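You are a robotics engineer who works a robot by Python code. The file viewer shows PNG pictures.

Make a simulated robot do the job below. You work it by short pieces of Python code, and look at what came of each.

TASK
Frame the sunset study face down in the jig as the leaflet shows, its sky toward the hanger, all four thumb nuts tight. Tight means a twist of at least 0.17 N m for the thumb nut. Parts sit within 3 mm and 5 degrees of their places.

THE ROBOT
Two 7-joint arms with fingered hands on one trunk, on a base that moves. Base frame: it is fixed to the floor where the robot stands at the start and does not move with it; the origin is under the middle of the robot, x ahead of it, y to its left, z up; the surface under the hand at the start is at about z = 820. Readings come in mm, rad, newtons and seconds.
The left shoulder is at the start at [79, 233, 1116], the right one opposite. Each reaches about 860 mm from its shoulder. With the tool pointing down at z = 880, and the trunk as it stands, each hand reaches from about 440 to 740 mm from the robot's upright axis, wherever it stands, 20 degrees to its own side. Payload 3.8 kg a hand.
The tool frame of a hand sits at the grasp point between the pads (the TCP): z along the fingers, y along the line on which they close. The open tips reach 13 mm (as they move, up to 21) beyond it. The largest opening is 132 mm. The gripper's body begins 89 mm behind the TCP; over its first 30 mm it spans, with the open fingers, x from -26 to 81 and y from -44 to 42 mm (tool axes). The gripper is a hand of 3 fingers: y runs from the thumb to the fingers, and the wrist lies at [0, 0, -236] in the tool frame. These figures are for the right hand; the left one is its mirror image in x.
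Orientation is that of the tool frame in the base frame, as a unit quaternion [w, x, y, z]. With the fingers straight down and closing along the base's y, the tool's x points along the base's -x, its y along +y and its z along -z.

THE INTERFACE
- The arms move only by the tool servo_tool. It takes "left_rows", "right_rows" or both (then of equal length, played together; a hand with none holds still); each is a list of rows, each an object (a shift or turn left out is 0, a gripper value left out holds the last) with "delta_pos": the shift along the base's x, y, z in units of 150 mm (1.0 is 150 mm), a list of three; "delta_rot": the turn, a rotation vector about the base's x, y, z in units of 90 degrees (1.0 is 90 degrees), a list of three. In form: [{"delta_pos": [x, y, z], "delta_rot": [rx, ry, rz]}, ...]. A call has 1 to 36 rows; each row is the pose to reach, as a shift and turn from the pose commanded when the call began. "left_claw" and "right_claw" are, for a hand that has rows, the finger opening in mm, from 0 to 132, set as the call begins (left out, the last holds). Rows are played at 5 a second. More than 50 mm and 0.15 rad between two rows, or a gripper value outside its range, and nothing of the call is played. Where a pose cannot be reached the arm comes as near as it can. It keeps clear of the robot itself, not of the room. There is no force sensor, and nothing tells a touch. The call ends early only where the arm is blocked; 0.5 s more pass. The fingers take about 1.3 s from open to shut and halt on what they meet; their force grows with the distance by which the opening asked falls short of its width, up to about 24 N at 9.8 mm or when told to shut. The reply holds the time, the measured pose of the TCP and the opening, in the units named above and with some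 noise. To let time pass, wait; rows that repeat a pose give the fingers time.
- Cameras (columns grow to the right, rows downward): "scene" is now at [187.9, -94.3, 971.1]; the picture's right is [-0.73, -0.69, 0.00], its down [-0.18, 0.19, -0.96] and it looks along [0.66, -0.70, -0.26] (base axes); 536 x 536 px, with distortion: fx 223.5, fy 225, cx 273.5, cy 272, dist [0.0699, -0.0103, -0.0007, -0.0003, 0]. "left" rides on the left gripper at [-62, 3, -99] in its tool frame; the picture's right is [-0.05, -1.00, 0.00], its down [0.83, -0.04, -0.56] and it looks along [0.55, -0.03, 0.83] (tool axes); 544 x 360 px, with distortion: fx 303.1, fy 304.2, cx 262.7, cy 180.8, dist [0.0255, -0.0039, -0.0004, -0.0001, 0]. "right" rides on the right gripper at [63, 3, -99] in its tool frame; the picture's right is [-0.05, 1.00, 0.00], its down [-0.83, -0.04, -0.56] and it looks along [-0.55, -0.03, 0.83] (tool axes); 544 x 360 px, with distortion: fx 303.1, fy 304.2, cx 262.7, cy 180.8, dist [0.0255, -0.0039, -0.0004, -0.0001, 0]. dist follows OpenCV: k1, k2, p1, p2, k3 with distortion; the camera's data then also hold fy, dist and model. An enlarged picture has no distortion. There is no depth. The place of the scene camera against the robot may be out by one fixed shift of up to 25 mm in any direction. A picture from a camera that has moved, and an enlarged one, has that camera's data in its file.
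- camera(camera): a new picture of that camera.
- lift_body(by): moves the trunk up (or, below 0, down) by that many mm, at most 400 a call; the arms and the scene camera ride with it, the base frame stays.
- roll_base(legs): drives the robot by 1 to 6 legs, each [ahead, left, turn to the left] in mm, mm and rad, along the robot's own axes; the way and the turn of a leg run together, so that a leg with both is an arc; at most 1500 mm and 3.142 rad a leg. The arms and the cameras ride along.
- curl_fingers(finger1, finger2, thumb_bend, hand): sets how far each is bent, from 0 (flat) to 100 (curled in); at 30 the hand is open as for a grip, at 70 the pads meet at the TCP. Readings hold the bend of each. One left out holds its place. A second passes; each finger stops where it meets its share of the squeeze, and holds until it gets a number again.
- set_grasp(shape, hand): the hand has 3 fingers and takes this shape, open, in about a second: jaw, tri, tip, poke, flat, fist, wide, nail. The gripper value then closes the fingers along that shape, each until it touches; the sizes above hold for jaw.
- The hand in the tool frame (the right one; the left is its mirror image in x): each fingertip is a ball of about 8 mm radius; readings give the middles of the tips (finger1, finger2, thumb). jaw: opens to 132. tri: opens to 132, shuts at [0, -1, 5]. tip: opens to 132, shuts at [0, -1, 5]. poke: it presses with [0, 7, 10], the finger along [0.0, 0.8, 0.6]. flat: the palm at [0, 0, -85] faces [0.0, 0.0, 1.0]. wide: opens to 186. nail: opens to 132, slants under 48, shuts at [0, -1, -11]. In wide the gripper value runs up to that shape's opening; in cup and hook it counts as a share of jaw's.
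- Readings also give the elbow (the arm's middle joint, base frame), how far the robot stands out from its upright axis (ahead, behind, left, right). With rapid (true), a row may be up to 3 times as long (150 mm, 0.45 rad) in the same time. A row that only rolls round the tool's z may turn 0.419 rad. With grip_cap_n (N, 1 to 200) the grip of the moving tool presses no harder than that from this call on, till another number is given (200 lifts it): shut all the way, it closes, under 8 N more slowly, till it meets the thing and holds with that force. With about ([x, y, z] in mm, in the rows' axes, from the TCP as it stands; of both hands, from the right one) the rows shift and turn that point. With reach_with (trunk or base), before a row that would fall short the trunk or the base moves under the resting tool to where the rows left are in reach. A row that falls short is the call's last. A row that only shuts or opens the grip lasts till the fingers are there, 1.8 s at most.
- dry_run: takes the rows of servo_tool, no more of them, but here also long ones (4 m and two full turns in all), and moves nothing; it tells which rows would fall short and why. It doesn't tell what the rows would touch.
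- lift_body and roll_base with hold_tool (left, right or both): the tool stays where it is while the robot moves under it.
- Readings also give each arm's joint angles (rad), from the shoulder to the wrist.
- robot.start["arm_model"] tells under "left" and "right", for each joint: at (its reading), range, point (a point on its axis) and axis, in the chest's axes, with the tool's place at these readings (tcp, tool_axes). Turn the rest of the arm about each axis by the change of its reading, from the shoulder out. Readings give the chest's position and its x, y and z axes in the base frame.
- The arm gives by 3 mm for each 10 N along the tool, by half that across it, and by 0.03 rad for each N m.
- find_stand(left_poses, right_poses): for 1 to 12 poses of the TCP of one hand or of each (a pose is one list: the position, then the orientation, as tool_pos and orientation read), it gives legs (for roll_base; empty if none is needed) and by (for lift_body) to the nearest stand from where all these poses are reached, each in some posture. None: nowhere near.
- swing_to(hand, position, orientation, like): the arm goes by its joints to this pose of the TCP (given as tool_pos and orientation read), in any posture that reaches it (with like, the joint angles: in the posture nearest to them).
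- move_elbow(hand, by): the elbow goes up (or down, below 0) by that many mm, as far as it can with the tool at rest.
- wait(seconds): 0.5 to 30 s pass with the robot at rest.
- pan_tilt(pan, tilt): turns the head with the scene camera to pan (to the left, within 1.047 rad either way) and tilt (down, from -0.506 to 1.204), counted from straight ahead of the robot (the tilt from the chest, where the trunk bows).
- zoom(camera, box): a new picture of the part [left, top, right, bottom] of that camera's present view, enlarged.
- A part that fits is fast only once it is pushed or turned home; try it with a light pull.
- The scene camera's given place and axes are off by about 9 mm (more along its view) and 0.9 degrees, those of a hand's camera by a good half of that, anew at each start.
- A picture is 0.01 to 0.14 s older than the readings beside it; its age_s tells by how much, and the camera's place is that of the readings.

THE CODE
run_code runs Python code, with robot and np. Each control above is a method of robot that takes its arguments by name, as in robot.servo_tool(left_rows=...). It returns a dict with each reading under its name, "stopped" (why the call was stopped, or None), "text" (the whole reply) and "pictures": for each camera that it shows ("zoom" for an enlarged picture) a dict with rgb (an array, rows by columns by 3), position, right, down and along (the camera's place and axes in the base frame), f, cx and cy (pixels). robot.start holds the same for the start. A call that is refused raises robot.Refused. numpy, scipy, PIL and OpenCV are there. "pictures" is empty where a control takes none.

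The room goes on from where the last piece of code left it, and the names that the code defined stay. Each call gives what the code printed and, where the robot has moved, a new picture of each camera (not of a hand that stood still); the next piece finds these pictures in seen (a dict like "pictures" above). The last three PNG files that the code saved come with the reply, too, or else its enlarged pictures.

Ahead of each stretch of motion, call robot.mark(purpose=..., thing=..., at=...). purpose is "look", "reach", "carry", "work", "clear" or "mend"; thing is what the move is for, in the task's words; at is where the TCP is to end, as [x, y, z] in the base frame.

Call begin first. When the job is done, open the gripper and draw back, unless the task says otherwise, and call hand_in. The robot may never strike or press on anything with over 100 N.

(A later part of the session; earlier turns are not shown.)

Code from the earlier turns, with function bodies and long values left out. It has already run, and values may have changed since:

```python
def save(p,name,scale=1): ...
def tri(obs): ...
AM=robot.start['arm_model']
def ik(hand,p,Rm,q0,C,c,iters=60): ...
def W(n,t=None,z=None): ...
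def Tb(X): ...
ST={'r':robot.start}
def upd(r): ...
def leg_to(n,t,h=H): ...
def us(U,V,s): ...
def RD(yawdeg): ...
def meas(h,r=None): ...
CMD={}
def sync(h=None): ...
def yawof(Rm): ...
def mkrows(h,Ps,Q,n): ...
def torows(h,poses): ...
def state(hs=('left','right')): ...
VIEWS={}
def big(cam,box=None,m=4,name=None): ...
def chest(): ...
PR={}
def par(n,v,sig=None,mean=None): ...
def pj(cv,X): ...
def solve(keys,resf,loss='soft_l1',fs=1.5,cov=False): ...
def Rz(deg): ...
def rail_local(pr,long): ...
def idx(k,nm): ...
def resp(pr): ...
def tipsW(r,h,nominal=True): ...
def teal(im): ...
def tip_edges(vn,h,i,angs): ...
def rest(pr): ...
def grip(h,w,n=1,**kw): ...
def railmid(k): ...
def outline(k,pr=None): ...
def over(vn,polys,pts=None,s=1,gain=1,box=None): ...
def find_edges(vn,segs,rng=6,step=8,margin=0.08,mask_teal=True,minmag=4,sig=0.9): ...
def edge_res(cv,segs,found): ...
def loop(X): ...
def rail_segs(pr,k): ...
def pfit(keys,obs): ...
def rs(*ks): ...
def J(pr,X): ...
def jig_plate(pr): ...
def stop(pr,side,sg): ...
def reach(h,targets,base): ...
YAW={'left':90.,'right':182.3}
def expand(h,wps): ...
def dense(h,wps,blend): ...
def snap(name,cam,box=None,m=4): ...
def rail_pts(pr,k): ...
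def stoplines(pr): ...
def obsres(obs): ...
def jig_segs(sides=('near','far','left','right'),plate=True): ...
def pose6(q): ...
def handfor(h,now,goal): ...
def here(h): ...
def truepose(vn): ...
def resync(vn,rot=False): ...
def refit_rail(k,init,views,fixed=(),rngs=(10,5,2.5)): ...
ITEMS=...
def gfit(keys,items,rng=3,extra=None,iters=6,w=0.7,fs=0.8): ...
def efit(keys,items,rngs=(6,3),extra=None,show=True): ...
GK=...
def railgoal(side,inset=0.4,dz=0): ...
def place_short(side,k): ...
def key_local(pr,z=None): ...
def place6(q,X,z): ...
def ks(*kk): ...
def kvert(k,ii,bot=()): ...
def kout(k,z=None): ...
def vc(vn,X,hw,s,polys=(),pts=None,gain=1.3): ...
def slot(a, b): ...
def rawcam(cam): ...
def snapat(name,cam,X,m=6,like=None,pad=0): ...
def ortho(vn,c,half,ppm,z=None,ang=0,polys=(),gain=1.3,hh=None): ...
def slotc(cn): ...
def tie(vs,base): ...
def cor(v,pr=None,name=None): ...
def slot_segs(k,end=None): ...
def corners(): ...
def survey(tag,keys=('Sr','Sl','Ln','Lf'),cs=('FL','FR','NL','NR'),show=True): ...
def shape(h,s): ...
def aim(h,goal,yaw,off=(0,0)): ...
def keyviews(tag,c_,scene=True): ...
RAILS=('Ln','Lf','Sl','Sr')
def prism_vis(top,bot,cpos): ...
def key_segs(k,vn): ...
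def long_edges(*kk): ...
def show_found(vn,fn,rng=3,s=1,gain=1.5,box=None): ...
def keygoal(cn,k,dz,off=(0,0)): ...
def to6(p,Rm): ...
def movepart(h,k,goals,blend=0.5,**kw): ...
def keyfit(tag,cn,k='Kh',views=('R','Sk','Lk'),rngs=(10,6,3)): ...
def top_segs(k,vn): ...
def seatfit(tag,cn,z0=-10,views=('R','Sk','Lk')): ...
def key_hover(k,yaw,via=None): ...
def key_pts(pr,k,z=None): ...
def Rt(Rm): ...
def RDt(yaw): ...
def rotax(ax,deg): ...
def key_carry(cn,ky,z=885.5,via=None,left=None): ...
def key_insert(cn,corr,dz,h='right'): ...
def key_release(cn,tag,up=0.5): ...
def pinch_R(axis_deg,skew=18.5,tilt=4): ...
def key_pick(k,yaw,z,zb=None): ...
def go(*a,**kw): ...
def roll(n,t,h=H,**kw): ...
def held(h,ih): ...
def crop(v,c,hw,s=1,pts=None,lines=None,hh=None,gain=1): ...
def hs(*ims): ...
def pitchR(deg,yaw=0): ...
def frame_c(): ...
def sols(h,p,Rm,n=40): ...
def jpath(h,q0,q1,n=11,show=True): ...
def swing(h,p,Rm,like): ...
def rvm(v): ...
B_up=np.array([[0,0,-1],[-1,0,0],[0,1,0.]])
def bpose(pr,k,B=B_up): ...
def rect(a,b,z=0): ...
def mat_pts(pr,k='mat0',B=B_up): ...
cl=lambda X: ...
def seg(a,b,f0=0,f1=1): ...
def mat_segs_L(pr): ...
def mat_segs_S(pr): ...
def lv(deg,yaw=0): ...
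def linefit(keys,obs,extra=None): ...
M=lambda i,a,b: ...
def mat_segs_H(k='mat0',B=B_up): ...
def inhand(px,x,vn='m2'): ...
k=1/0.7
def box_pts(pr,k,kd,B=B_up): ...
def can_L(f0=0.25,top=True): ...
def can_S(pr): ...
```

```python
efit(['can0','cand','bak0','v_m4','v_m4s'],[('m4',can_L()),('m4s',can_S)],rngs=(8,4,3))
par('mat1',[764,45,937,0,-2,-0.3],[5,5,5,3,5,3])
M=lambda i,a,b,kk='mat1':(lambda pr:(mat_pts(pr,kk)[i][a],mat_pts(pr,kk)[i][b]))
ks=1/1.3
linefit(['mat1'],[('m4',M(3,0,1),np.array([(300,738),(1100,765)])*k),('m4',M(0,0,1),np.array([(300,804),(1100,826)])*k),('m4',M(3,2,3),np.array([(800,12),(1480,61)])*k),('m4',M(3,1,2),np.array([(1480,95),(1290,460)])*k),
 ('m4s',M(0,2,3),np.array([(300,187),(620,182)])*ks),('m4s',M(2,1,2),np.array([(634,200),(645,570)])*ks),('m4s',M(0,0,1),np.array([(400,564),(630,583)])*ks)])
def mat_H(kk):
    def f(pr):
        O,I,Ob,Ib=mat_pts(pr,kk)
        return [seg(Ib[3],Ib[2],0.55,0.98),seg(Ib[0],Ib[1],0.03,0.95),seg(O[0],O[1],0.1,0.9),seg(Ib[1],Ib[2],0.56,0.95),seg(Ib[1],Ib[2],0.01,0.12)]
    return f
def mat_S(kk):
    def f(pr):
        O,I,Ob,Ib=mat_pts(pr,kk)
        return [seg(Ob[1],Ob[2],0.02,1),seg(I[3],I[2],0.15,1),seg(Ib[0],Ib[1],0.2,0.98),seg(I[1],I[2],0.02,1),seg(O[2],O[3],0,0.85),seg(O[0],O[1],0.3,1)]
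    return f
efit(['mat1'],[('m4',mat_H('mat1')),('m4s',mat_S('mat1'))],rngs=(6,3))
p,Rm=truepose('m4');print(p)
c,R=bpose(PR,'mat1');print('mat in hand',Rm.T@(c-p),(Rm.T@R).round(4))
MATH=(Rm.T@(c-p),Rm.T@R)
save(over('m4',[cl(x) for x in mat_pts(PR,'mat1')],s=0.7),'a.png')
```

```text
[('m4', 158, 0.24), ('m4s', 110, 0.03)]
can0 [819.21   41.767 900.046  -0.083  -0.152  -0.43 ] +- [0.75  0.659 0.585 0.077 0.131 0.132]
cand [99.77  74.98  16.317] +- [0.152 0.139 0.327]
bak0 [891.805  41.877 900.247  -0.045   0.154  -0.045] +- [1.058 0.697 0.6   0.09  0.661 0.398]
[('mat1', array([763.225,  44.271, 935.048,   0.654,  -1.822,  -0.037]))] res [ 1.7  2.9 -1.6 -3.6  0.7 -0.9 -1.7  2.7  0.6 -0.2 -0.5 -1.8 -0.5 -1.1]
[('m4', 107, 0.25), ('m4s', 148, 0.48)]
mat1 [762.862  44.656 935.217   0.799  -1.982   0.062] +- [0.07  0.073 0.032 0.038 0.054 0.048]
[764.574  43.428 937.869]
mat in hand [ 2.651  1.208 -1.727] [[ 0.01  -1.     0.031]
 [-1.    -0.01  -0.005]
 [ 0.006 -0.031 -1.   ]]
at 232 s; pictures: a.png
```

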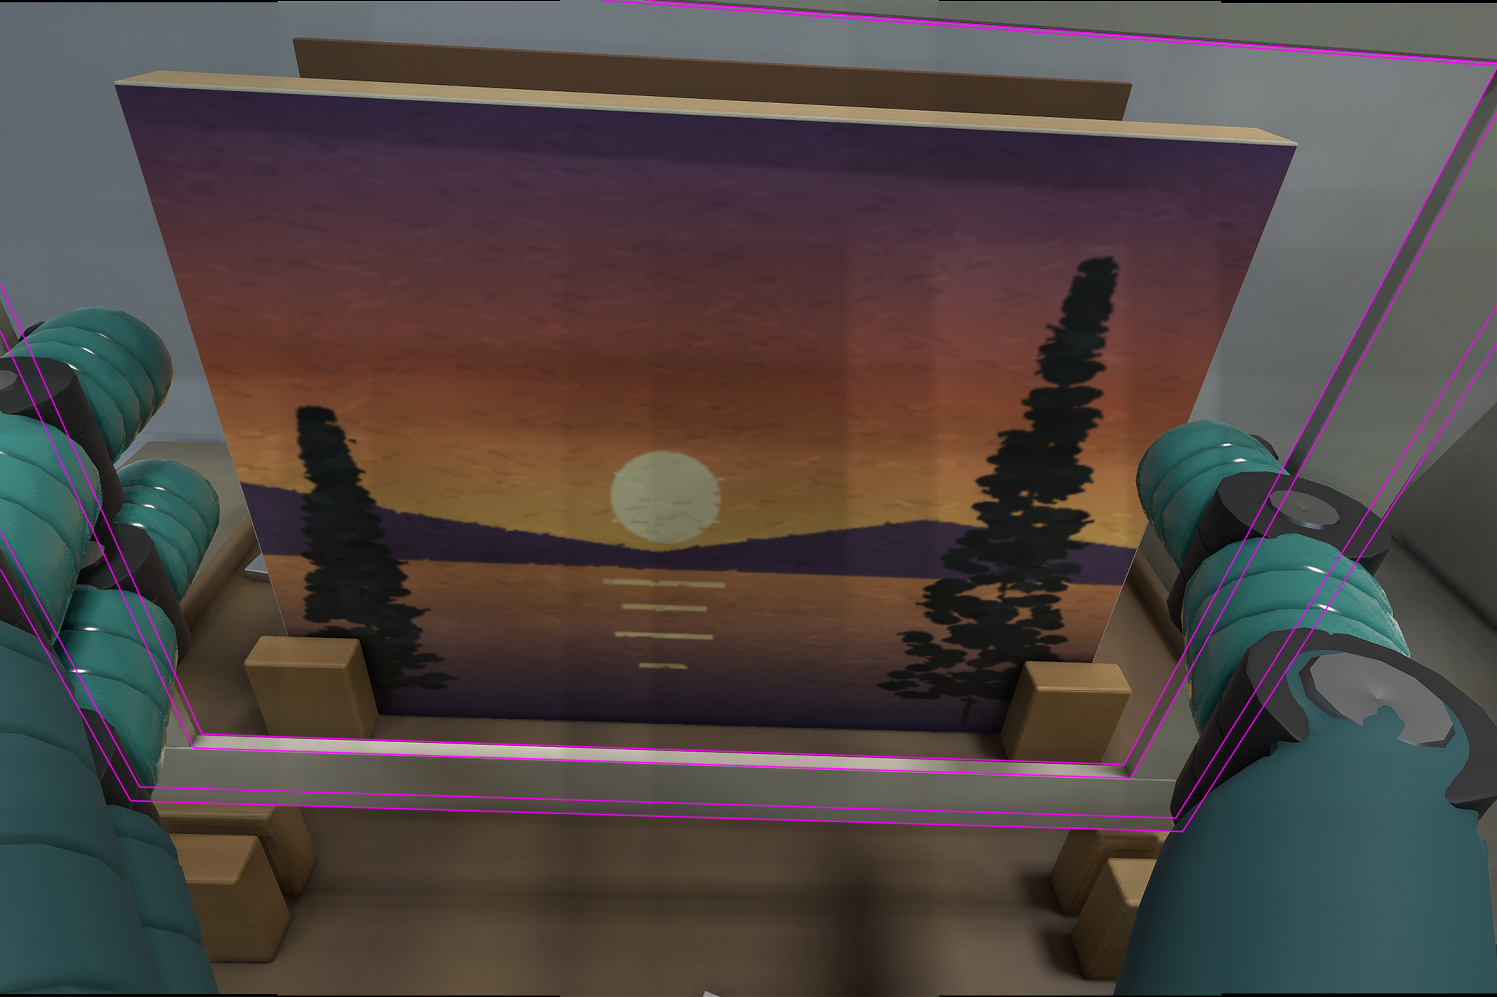

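```python
snap('m5','left')
a=VIEWS['m4'];b=VIEWS['m5']
for nm in ('m4','m5'):
    PR['v_'+nm]=PR['v_m4'].copy()
ims=[crop(v,(1130*k,770*k),80,3) for v in (a,b)]+[crop(v,(1440*k,70*k),80,3) for v in (a,b)]
save(np.vstack([hs(*ims[:2]),hs(*ims[2:])]),'a.png')
print(VIEWS['m4']['r']['time'] if 'time' in VIEWS['m4']['r'] else list(VIEWS['m4']['r'].keys()))
```

```text
['stopped', 'text', 't', 'left_tool_pos', 'left_orientation', 'left_grip_width', 'left_shape', 'left_bend', 'left_fingertips', 'left_joint angles', 'left_elbow', 'right_tool_pos', 'right_orientation', 'right_grip_width', 'right_shape', 'right_bend', 'right_fingertips', 'right_joint angles', 'right_elbow', "left joints allow a turn about the tool's z of", 'trunk travel left (down, up)', 'robot x, y, heading', 'stands out', 'chest position', 'chest axes', 'head pan, tilt']
at 232 s; pictures: a.png
```

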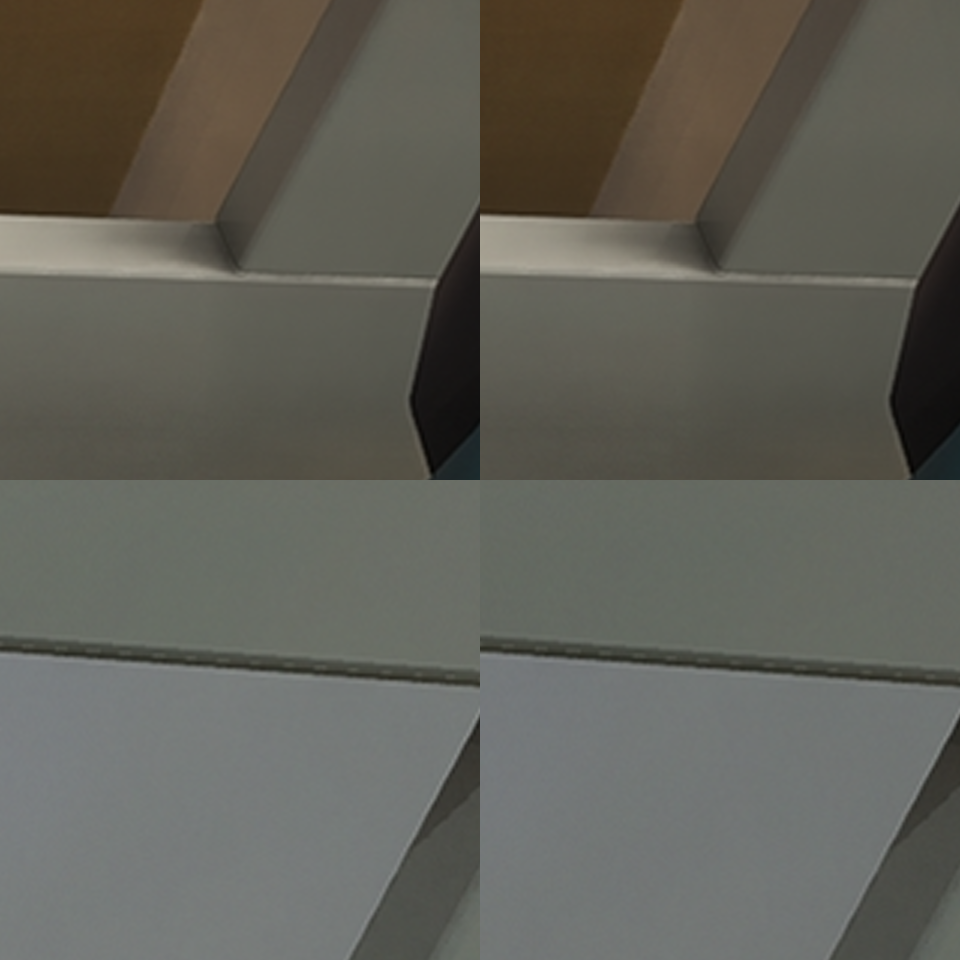

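```python
C,c=chest()
qn=np.array(ST['r']['left_joint angles'])
q1,ok=ik('left',W((715,25,985)),lv(85),qn,C,c);print(q1,ok)
q2,ok=ik('left',W((552,-354,930)),RD(0),np.array([2.07,0.45,-1.21,1.49,-1.46,1.68,-0.07]),C,c);print(q2,ok)
out=jpath('left',q1,q2)
cor4=rect(100,75)@MATH[1].T+MATH[0]
for p_,R_ in out:
    X=np.array([Tb(p_+R_@x) for x in cor4]);print(X.min(0).round(),X.max(0).round())
print(np.array(AM['left']['range']))
for s in sols('left',(552,-354,930),RDt(0),30): print(s[0].round(),s[1].round(2),round(s[2],2))
```

```text
[ 1.282  1.517 -1.214  2.243 -0.293 -1.087 -2.817] True
[ 2.022  0.446 -1.241  1.509 -1.501  1.636 -0.067] True
[715.  25. 985.] z [ 1.   -0.   -0.09] x [-0.09  0.   -1.  ] elbow [ 324.  259. 1107.] wrist [ 479.   25. 1006.]
[ 730.  -77. 1006.] z [ 0.95 -0.32 -0.03] x [-0.11 -0.24 -0.97] elbow [ 354.  242. 1095.] wrist [ 506.   -2. 1012.]
[ 719. -173. 1023.] z [ 0.8  -0.6   0.01] x [-0.26 -0.36 -0.9 ] elbow [ 383.  221. 1086.] wrist [ 529.  -32. 1021.]
[ 688. -257. 1031.] z [ 0.59 -0.81 -0.01] x [-0.48 -0.33 -0.81] elbow [ 411.  195. 1082.] wrist [ 550.  -66. 1034.]
[ 647. -323. 1026.] z [ 0.34 -0.93 -0.1 ] x [-0.68 -0.17 -0.71] elbow [ 436.  165. 1082.] wrist [ 566. -102. 1049.]
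[ 604. -369. 1009.] z [ 0.11 -0.96 -0.25] x [-0.81  0.05 -0.58] elbow [ 459.  132. 1086.] wrist [ 578. -141. 1067.]
[ 568. -394.  983.] z [-0.07 -0.9  -0.44] x [-0.88  0.26 -0.4 ] elbow [ 477.   97. 1093.] wrist [ 584. -182. 1086.]
[ 545. -401.  955.] z [-0.17 -0.75 -0.64] x [-0.9   0.38 -0.2 ] elbow [ 491.   59. 1103.] wrist [ 585. -225. 1107.]
[ 536. -394.  932.] z [-0.19 -0.53 -0.83] x [-0.93  0.36 -0.02] elbow [ 501.   20. 1116.] wrist [ 580. -268. 1127.]
[ 540. -376.  922.] z [-0.12 -0.27 -0.95] x [-0.97  0.22  0.06] elbow [ 504.  -20. 1130.] wrist [ 569. -311. 1147.]
[ 552. -354.  930.] z [ 0. -0. -1.] x [-1. -0.  0.] elbow [ 503.  -60. 1145.] wrist [ 552. -354. 1166.]
[708. -75. 907.] [ 718.  127. 1058.]
[ 693. -186.  906.] [ 763.   34. 1100.]
[ 646. -272.  909.] [ 788.  -72. 1131.]
[ 587. -331.  909.] [ 786. -180. 1147.]
[ 531. -368.  901.] [ 760. -274. 1146.]
[ 484. -396.  885.] [ 721. -337. 1128.]
[ 453. -445.  870.] [ 681. -338. 1093.]
[ 435. -480.  864.] [ 651. -316. 1045.]
[ 432. -494.  873.] [ 636. -288.  992.]
[ 445. -484.  892.] [ 631. -264.  955.]
[ 473. -454.  929.] [ 625. -252.  935.]
[[-1.152  2.967]
 [-0.401  2.566]
 [-2.566  2.566]
 [ 0.035  2.513]
 [-2.862  2.862]
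 [-2.007  2.007]
 [-3.002  3.002]]
[ 478.  -75. 1245.] [ 2.37  0.48 -1.72  1.51  2.03 -1.26  2.97] 0.03
[ 467.  -85. 1265.] [ 2.45  0.46 -1.83  1.51  2.13 -1.18  2.93] 0.08
[ 412. -142. 1325.] [ 2.74  0.31 -2.25  1.5   2.65 -0.92  2.61] 0.21
[ 394. -164. 1334.] [ 2.81  0.24 -2.37  1.5   2.84 -0.88  2.48] 0.02
[ 496.  -81. 1057.] [ 1.77  0.29 -0.86  1.5  -1.84  1.97 -0.1 ] 0.04
[ 496.  -81. 1059.] [ 1.77  0.29 -0.87  1.5  -1.83  1.97 -0.1 ] 0.04
[ 501.  -59. 1160.] [ 2.07  0.46 -1.31  1.51 -1.45  1.58 -0.07] 0.43
[ 485.  -69. 1228.] [ 2.3   0.49 -1.63  1.51 -1.19  1.33 -0.14] 0.66
[ 477.  -76. 1246.] [ 2.37  0.48 -1.72  1.51 -1.11  1.26 -0.17] 0.6
[ 470.  -82. 1260.] [ 2.43  0.47 -1.8   1.51 -1.04  1.2  -0.2 ] 0.54
[ 454.  -98. 1286.] [ 2.53  0.43 -1.95  1.51 -0.89  1.1  -0.28] 0.43
at 232 s; pictures: none, as the robot has not moved
```

```python
def sweep(h,q0,q1,pts,n=13):
    out=jpath(h,q0,q1,n,show=False);A=[]
    for p_,R_ in out:
        X=np.array([Tb(p_+R_@x) for x in pts]);A.append(X)
        i=X[:,0].argmax();j=X[:,2].argmin();l=X[:,1].argmin()
        print(Tb(p_).round(),'far',X[i].round(),'low',X[j].round(),'right',X[l].round())
    return A
for st,pt,en in [((660,40,990),80,(535,-310,985)),((650,20,975),70,(535,-310,985))]:
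    q1,ok=ik('left',W(st),lv(pt),qn,C,c);print(q1,ok)
    q2,ok=ik('left',W(en),RD(0),np.array([2.07,0.45,-1.21,1.49,-1.46,1.68,-0.07]),C,c);print(q2,ok)
    sweep('left',q1,q2,cor4)
cv=cor('m0s')
# leaflet corners from the scene picture and the left camera
for a,b in [((659,573),(1252,587))]:
    print(tri([(cor('m0s'),a[0]/0.6,a[1]/0.6),(cor('m0'),b[0]/0.7,b[1]/0.7)]) if True else 0)
```

```text
[ 1.257  1.701 -1.209  2.437 -0.195 -1.092 -2.807] True
[ 2.063  0.594 -1.163  1.669 -1.403  1.717 -0.02 ] True
[660.  40. 990.] far [ 669.  -60. 1061.] low [647. -58. 912.] right [ 669.  -60. 1061.]
[ 677.  -43. 1011.] far [ 710.   68. 1057.] low [690.  37. 912.] right [ 641. -152.  959.]
[ 675. -123. 1031.] far [ 737.  -17. 1054.] low [701. -70. 919.] right [ 610. -226. 1003.]
[ 657. -194. 1047.] far [ 745. -107. 1051.] low [ 684. -164.  926.] right [ 565. -280. 1038.]
[ 627. -254. 1055.] far [ 734. -191. 1043.] low [ 646. -236.  930.] right [ 517. -315. 1062.]
[ 593. -301. 1053.] far [ 708. -261. 1026.] low [ 598. -282.  927.] right [ 474. -336. 1074.]
[ 559. -333. 1042.] far [ 675. -310. 1002.] low [ 550. -301.  918.] right [ 564. -359. 1161.]
[ 531. -351. 1024.] far [ 643. -335.  972.] low [ 512. -298.  910.] right [ 548. -398. 1136.]
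[ 513. -357. 1004.] far [ 620. -335.  945.] low [ 486. -280.  906.] right [ 537. -428. 1101.]
[ 506. -354.  986.] far [ 609. -315.  927.] low [ 472. -255.  912.] right [ 537. -446. 1060.]
[ 509. -343.  974.] far [ 607. -282.  927.] low [ 607. -282.  927.] right [ 549. -448. 1022.]
[ 520. -327.  973.] far [ 610. -244.  948.] low [ 610. -244.  948.] right [ 574. -435.  995.]
[ 535. -310.  985.] far [ 608. -210.  990.] low [ 456. -408.  984.] right [ 606. -409.  988.]
[ 1.368  1.677 -1.215  2.474  0.11  -1.111 -2.959] True
[ 2.063  0.594 -1.163  1.669 -1.403  1.717 -0.02 ] True
[650.  20. 975.] far [ 671.  -80. 1043.] low [624. -78. 901.] right [ 671.  -80. 1043.]
[ 671.  -63. 1008.] far [ 710.   47. 1050.] low [671.  16. 908.] right [ 628. -172.  961.]
[ 670. -143. 1040.] far [ 735.  -38. 1057.] low [687. -91. 925.] right [ 602. -246. 1019.]
[ 650. -214. 1067.] far [ 739. -128. 1063.] low [ 671. -187.  944.] right [ 556. -298. 1064.]
[ 616. -273. 1081.] far [ 724. -213. 1063.] low [ 630. -260.  955.] right [ 505. -330. 1095.]
[ 577. -318. 1083.] far [ 693. -284. 1052.] low [ 579. -305.  956.] right [ 458. -348. 1110.]
[ 539. -347. 1072.] far [ 655. -333. 1028.] low [ 529. -322.  947.] right [ 546. -368. 1192.]
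[ 509. -363. 1051.] far [ 621. -356.  996.] low [ 490. -315.  935.] right [ 526. -406. 1165.]
[ 492. -367. 1026.] far [ 598. -353.  963.] low [ 467. -292.  925.] right [ 514. -436. 1124.]
[ 487. -361. 1001.] far [ 591. -329.  939.] low [ 457. -263.  925.] right [ 515. -452. 1077.]
[ 496. -347.  983.] far [ 595. -292.  933.] low [ 595. -292.  933.] right [ 532. -454. 1032.]
[ 513. -329.  977.] far [ 604. -249.  950.] low [ 604. -249.  950.] right [ 564. -439.  999.]
[ 535. -310.  985.] far [ 608. -210.  990.] low [ 456. -408.  984.] right [ 606. -409.  988.]
(array([ 749.85 , -137.538,  823.27 ]), [0.68, 0.68])
at 232 s; pictures: none, as the robot has not moved
```

```python
robot.mark(purpose='carry',thing='mat',at=[float(x) for x in W((535,-310,985))])
go(left=[((735,42,958),lv(88),14),((660,40,990),lv(80),22)])
q2,ok=ik('left',W((535,-310,985)),RD(0),np.array([2.07,0.45,-1.21,1.49,-1.46,1.68,-0.07]),C,c)
if ST['r']['stopped'] is None:
    swing('left',(535,-310,985),RDt(0),q2);YAW['left']=0
    robot.mark(purpose='look',thing='mat over the frame',at=[float(x) for x in W((535,-310,985))])
    upd(robot.pan_tilt(pan=-0.2,tilt=0.45))
snap('m6','left');snap('m6s','scene');snap('m6r','right')
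save(VIEWS['m6']['rgb'],'a.png',0.7);save(VIEWS['m6r']['rgb'],'b.png',0.7)
```

```text
left pos [657.803  39.763 989.3  ] yaw -0.15 z-axis [ 98.5  -0.3 -17.5] err [-2.197 -0.237 -0.7  ] [-0.246  0.054 -0.146] grip 134.6 wide 
   tips [[-11.7, 78.2, 3.2], [11.2, 78.2, 2.9], [-0.1, -74.1, 2.9]] q [1.243, 1.7, -1.199, 2.443, -0.201, -1.096, -2.805] elbow [ 282.  275. 1145.]
t 233.9 base [ 104.818 -266.002] head -0.003 chest z 1108.3 stopped None
left pos [ 533.568 -310.631  985.8  ] yaw 0.25 z-axis [  -0.4   -0.1 -100. ] err [-1.432 -0.631  0.8  ] [-0.046  0.225  0.246] grip 134.6 wide 
   tips [[-11.7, 78.2, 3.2], [11.4, 79.2, 2.7], [-0.5, -74.7, 3.7]] q [2.059, 0.59, -1.157, 1.669, -1.403, 1.719, -0.012] elbow [ 504.  -19. 1176.]
t 238.4 base [ 104.818 -266.002] head -0.003 chest z 1108.2 stopped None
at 241 s; pictures: scene, left, a.png, b.png
```

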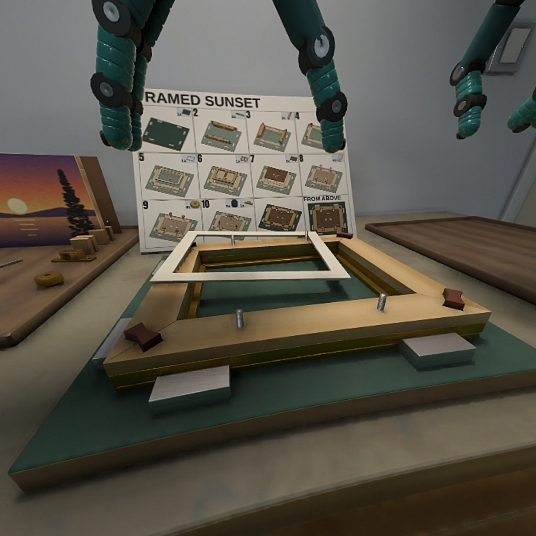

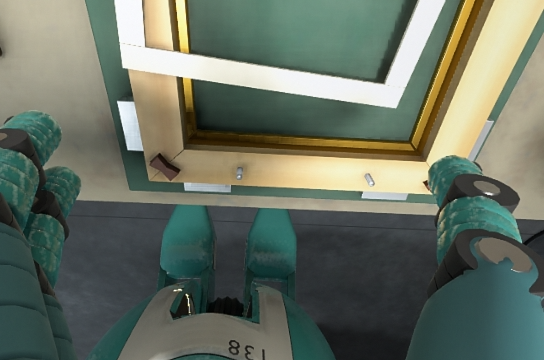

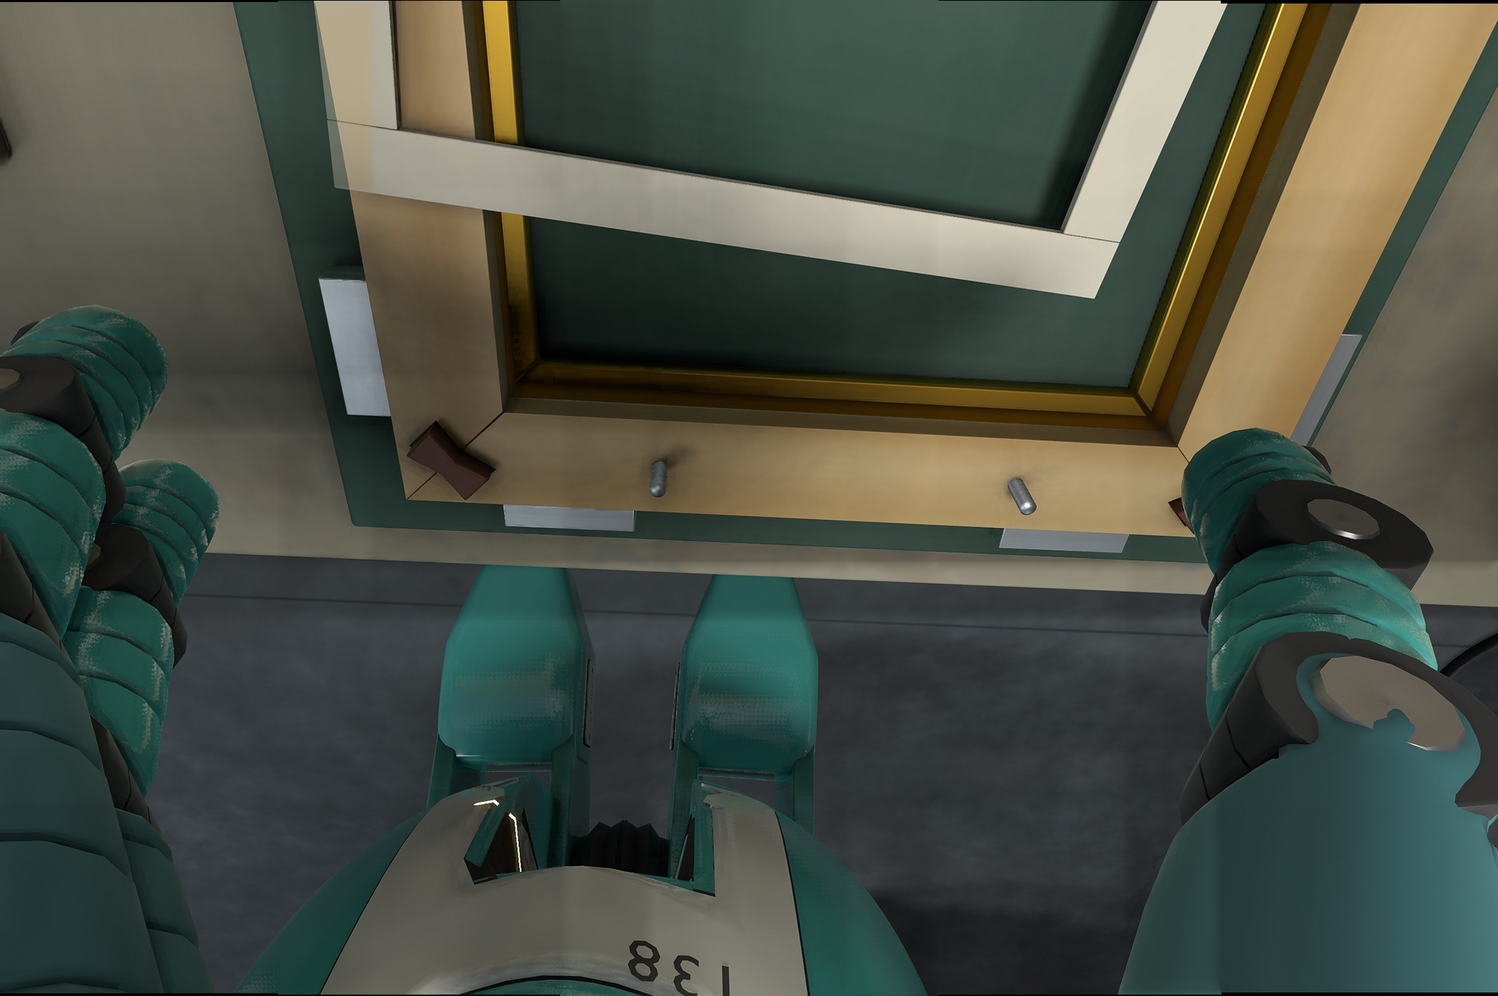

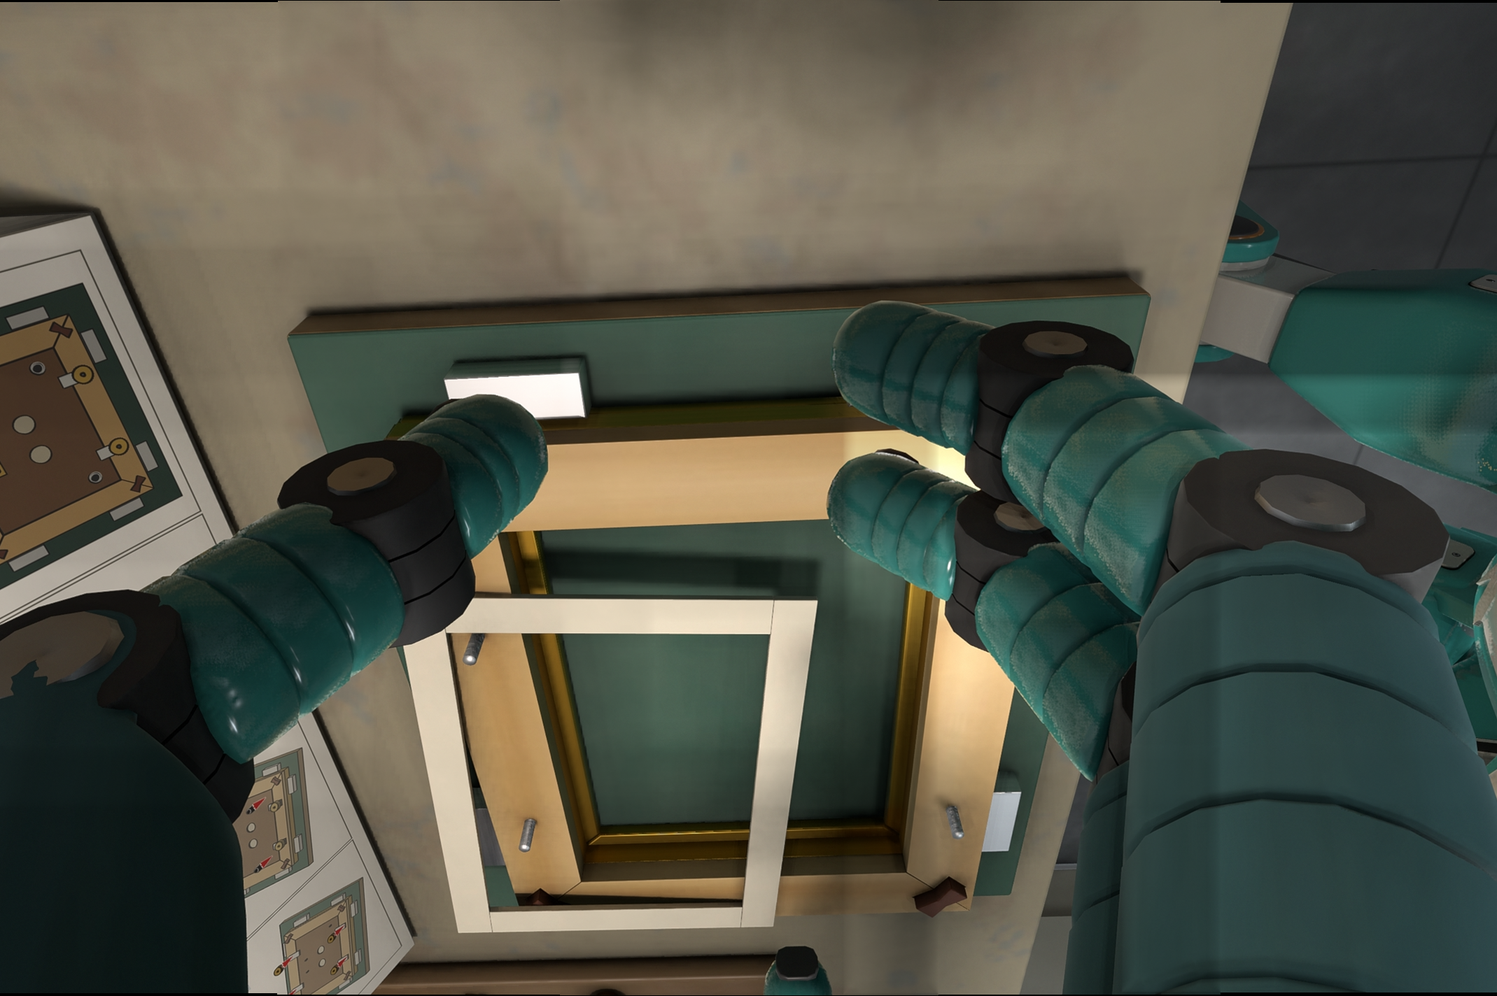

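```python
B_flat=np.array([[0,1,0],[-1,0,0],[0,0,1.]])   # x->-T, y->+N, z->up
print(np.linalg.det(B_flat))
par('mat2',[598,-320,870,0,0,0],[30,30,10,10,10,10])
k=1/0.7
mp=lambda i,j,kk='mat2':(lambda pr:mat_pts(pr,kk,B_flat)[i][j])
pfit(['mat2'],[('m6',mp(0,0),(335*k,187*k)),('m6',mp(0,1),(1095*k,297*k)),('m6',mp(1,0),(397*k,129*k)),('m6',mp(1,1),(1064*k,233*k)),
  ('m6r',mp(0,1),(817*k,600*k)),('m6r',mp(0,0),(774*k,926*k)),('m6r',mp(0,3),(458*k,932*k)),('m6r',mp(1,1),(771*k,635*k)),('m6r',mp(1,2),(447*k,633*k))])
P=mat_pts(PR,'mat2',B_flat)
print(P[0].round(1))
save(over('m6r',[cl(x) for x in P]+[outline(PR,r_) if False else cl(P[0]) for r_ in ()],s=1.3,box=[500,780,1500,1400]),'a.png')
save(over('m6s',[cl(x) for x in P],s=1.1,box=[350,750,1750,1450]),'b.png')
```

```text
1.0
[('mat2', array([ 603.708, -325.918,  868.599,    1.985,   -2.688,   -5.81 ]))] res [ 1.5 -4.3  2.6 -4.4  2.9 -4.7  1.5 -6.9  8.   3.1  6.3  5.4  7.4  3.3  6.   1.4  6.2  0.9]
[[ 539.2 -218.8  868.9]
 [ 519.1 -417.7  861.5]
 [ 668.2 -433.   868.3]
 [ 688.3 -234.1  875.7]]
at 241 s; pictures: a.png, b.png
```

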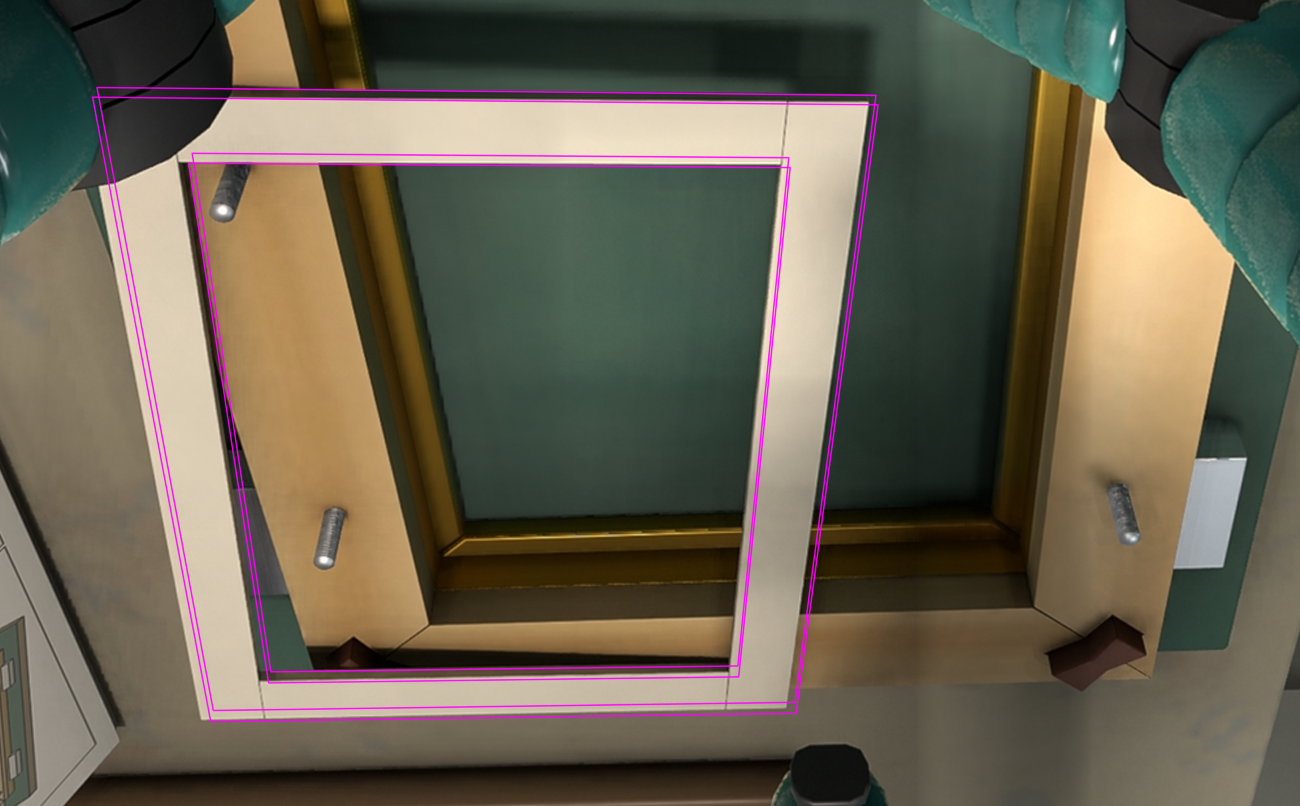

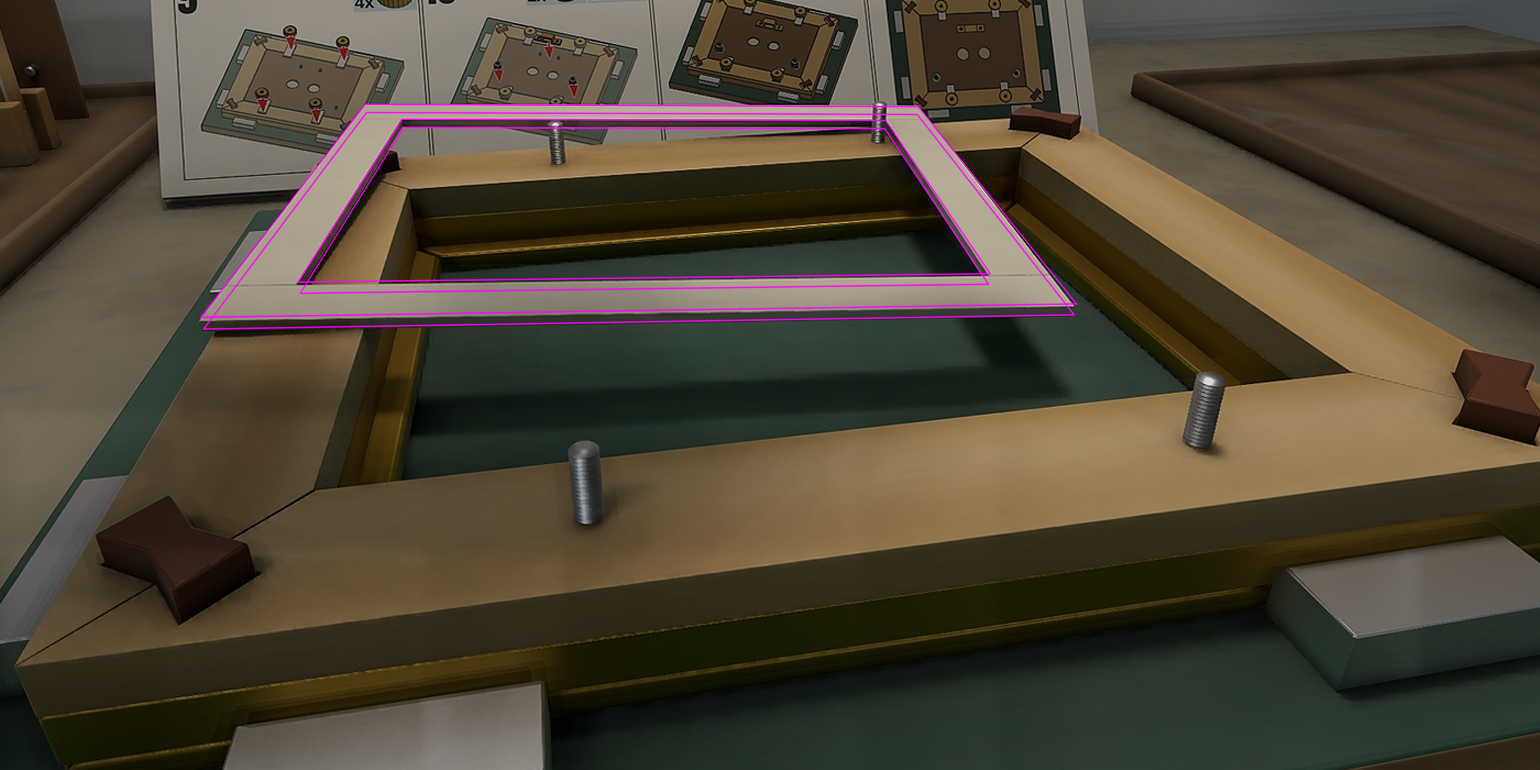

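```python
print(len(ITEMS),GK[:12])
def frame_rects(pr):
    out=[]
    for k_ in RAILS:
        X=rail_pts(pr,k_);out.append(X)
    return out
print(rail_pts(PR,'Ln').round(1))
fr=lambda: [np.array(s) for s in rs(*RAILS)(PR)]
save(over('m6',fr()+[cl(x) for x in mat_pts(PR,'mat2',B_flat)],s=0.8,box=[300,0,2139,900]),'a.png')
save(over('m6r',fr()+[cl(x) for x in mat_pts(PR,'mat2',B_flat)],s=1.2,box=[500,520,1600,1400]),'b.png')
```

```text
31 ['cal_right', 'cal_left', 'cal_scene', 'shift', 'raild', 'ztop', 'tipm', 'jig', 'jigd', 'L1', 'L1b', 'L2']
[[ 442.2 -487.6  863.9]
 [ 455.9 -474.1  863.9]
 [ 446.3 -467.9  863.9]
 [ 455.4 -458.9  863.9]
 [ 461.5 -468.7  863.9]
 [ 475.4 -455.   863.9]
 [ 477.1 -253.2  863.9]
 [ 463.4 -239.3  863.9]
 [ 457.2 -248.9  863.9]
 [ 448.3 -239.8  863.9]
 [ 458.  -233.7  863.9]
 [ 444.5 -220.   863.9]
 [ 459.6 -409.1  876.3]
 [ 460.5 -298.9  876.3]]
at 241 s; pictures: a.png, b.png
```

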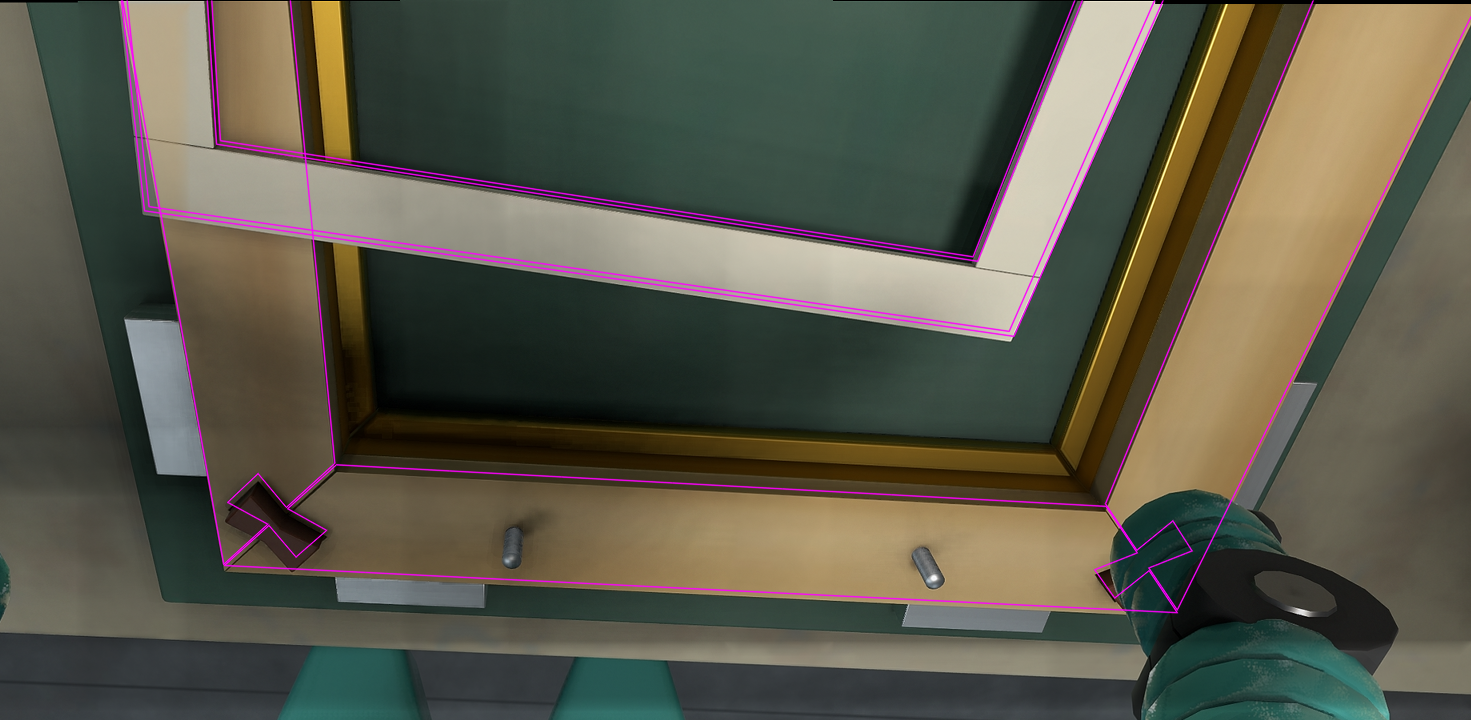

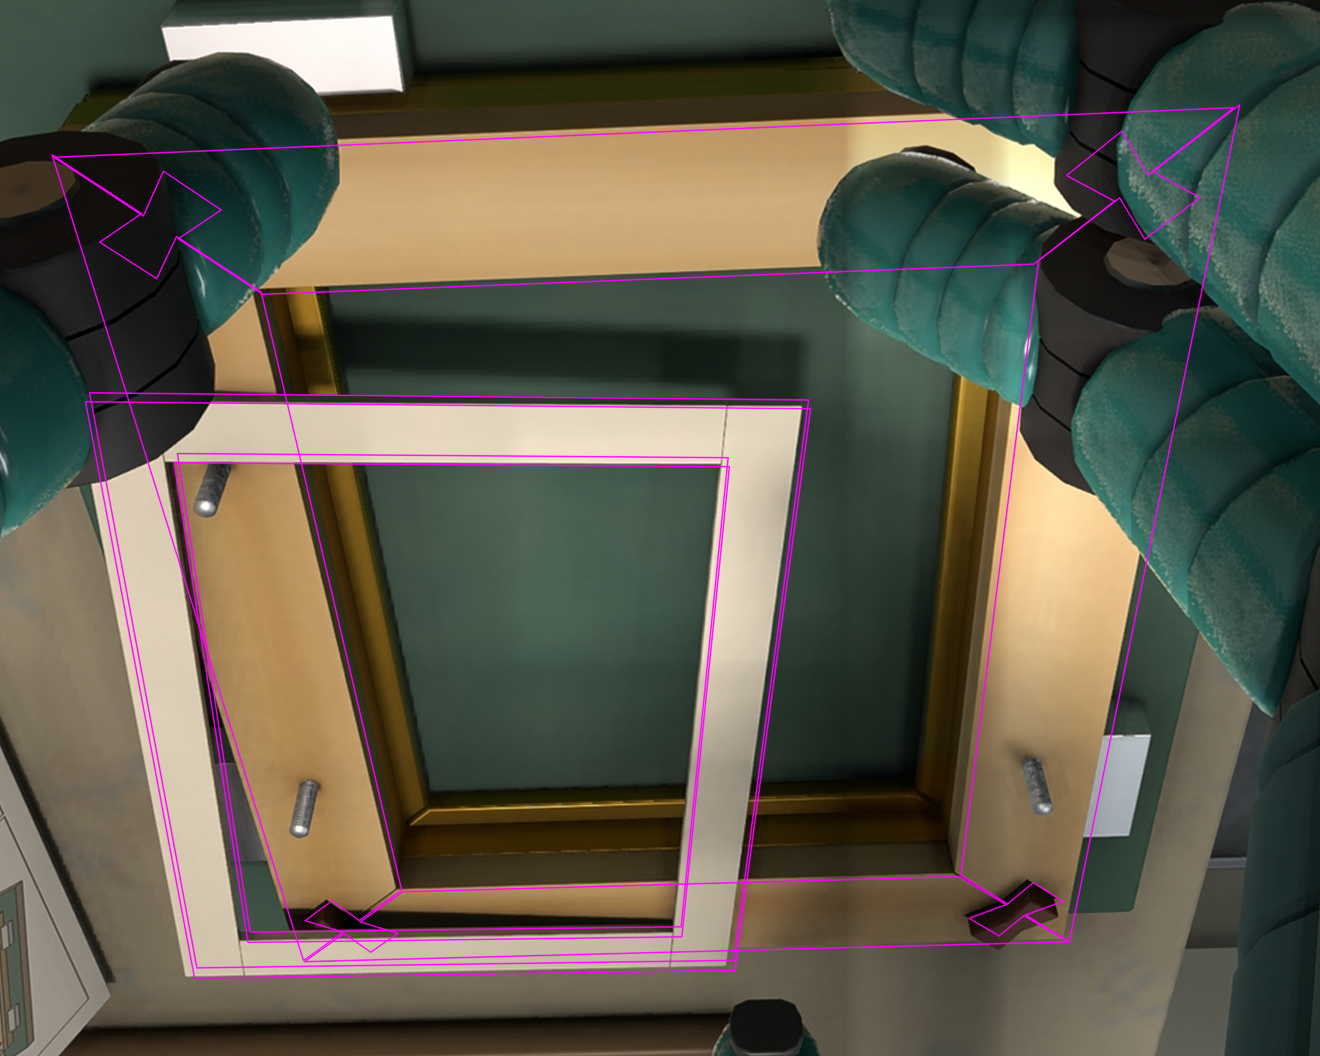

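```python
def fe(pr,k_,io,f0=0.0,f1=1.0):
    """frame edge: io 'i' inner / 'o' outer; fractions from the near (or right) end"""
    X=rail_pts(pr,k_);A,B=(X[5],X[6]) if io=='i' else (X[0],X[11])
    ax=1 if k_[0]=='L' else 0
    if A[ax]>B[ax]: A,B=B,A
    return seg(A,B,f0,f1)
def FE(*specs): return lambda pr:[fe(pr,*s) for s in specs]
def both(*fs): return lambda pr:sum([f(pr) for f in fs],[])
def ME(kk,B,*specs):
    def f(pr):
        P=mat_pts(pr,kk,B);return [seg(P[i][a],P[i][b],f0,f1) for i,a,b,f0,f1 in specs]
    return f
it=[('m6',both(FE(('Ln','i'),('Ln','o',0.15,1),('Sl','i',0,0.3),('Sl','o',0,0.3),('Sr','i',0,0.7),('Sr','o',0.2,0.7)),ME('mat2',B_flat,(0,0,1,0.1,1),(1,0,1,0.2,1),(0,1,2,0,0.4),(3,1,2,0,0.35),(3,0,3,0,0.3)))),
    ('m6r',both(FE(('Ln','i',0.2,1),('Ln','o',0.35,1),('Sl','i',0,0.35),('Sl','i',0.55,1),('Sr','i',0.3,1),('Sr','o',0.35,0.7),('Lf','i',0.3,1)),ME('mat2',B_flat,(0,0,1,0,1),(0,1,2,0,0.8),(1,1,2,0,1),(0,2,3,0.2,1),(0,0,3,0,1),(1,2,3,0,1)))),
    ('m6s',both(FE(('Ln','i'),('Ln','o'),('Sr','i'),('Sl','i',0,0.25),('Sl','o',0,0.3),('Lf','i',0.2,0.95)),ME('mat2',B_flat,(0,0,1,0,1),(1,0,1,0.1,1),(0,1,2,0,1),(1,2,3,0.1,0.9),(0,0,3,0,1),(1,0,3,0,1))))]
efit(['mat2','v_m6','v_m6r','v_m6s'],it,rngs=(12,6,3))
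for v in ('m6','m6r','m6s'): print(PR['v_'+v])
print(truepose('m6'),CMD['left'][0].round(1),Tb(CMD['left'][0]))
P=mat_pts(PR,'mat2',B_flat);print(P[0].round(1))
save(over('m6',fr()+[cl(x) for x in mat_pts(PR,'mat2',B_flat)],s=0.8,box=[300,0,2139,900]),'a.png')
save(over('m6r',fr()+[cl(x) for x in mat_pts(PR,'mat2',B_flat)],s=1.2,box=[500,520,1600,1400]),'b.png')
```

```text
[('m6', 250, 0.37), ('m6r', 316, 0.19), ('m6s', 282, 0.2)]
mat2 [ 603.991 -325.504  868.598    1.74    -3.09    -5.994] +- [0.055 0.059 0.067 0.035 0.051 0.039]
[-0.001 -0.     0.001  0.069 -1.966  0.078]
[0.    0.001 0.    1.332 1.089 0.368]
[ 0.001 -0.     0.     0.175 -0.178  0.369]
(array([ 535.034, -310.58 ,  984.813]), array([[-1.   , -0.001, -0.005],
       [-0.001,  1.   , -0.001],
       [ 0.005, -0.001, -1.   ]])) [ 370.6 -495.   985. ] [ 535. -310.  985.]
[[ 539.9 -218.2  868. ]
 [ 519.2 -417.   861.4]
 [ 668.1 -432.8  869.2]
 [ 688.8 -234.   875.8]]
at 241 s; pictures: a.png, b.png
```

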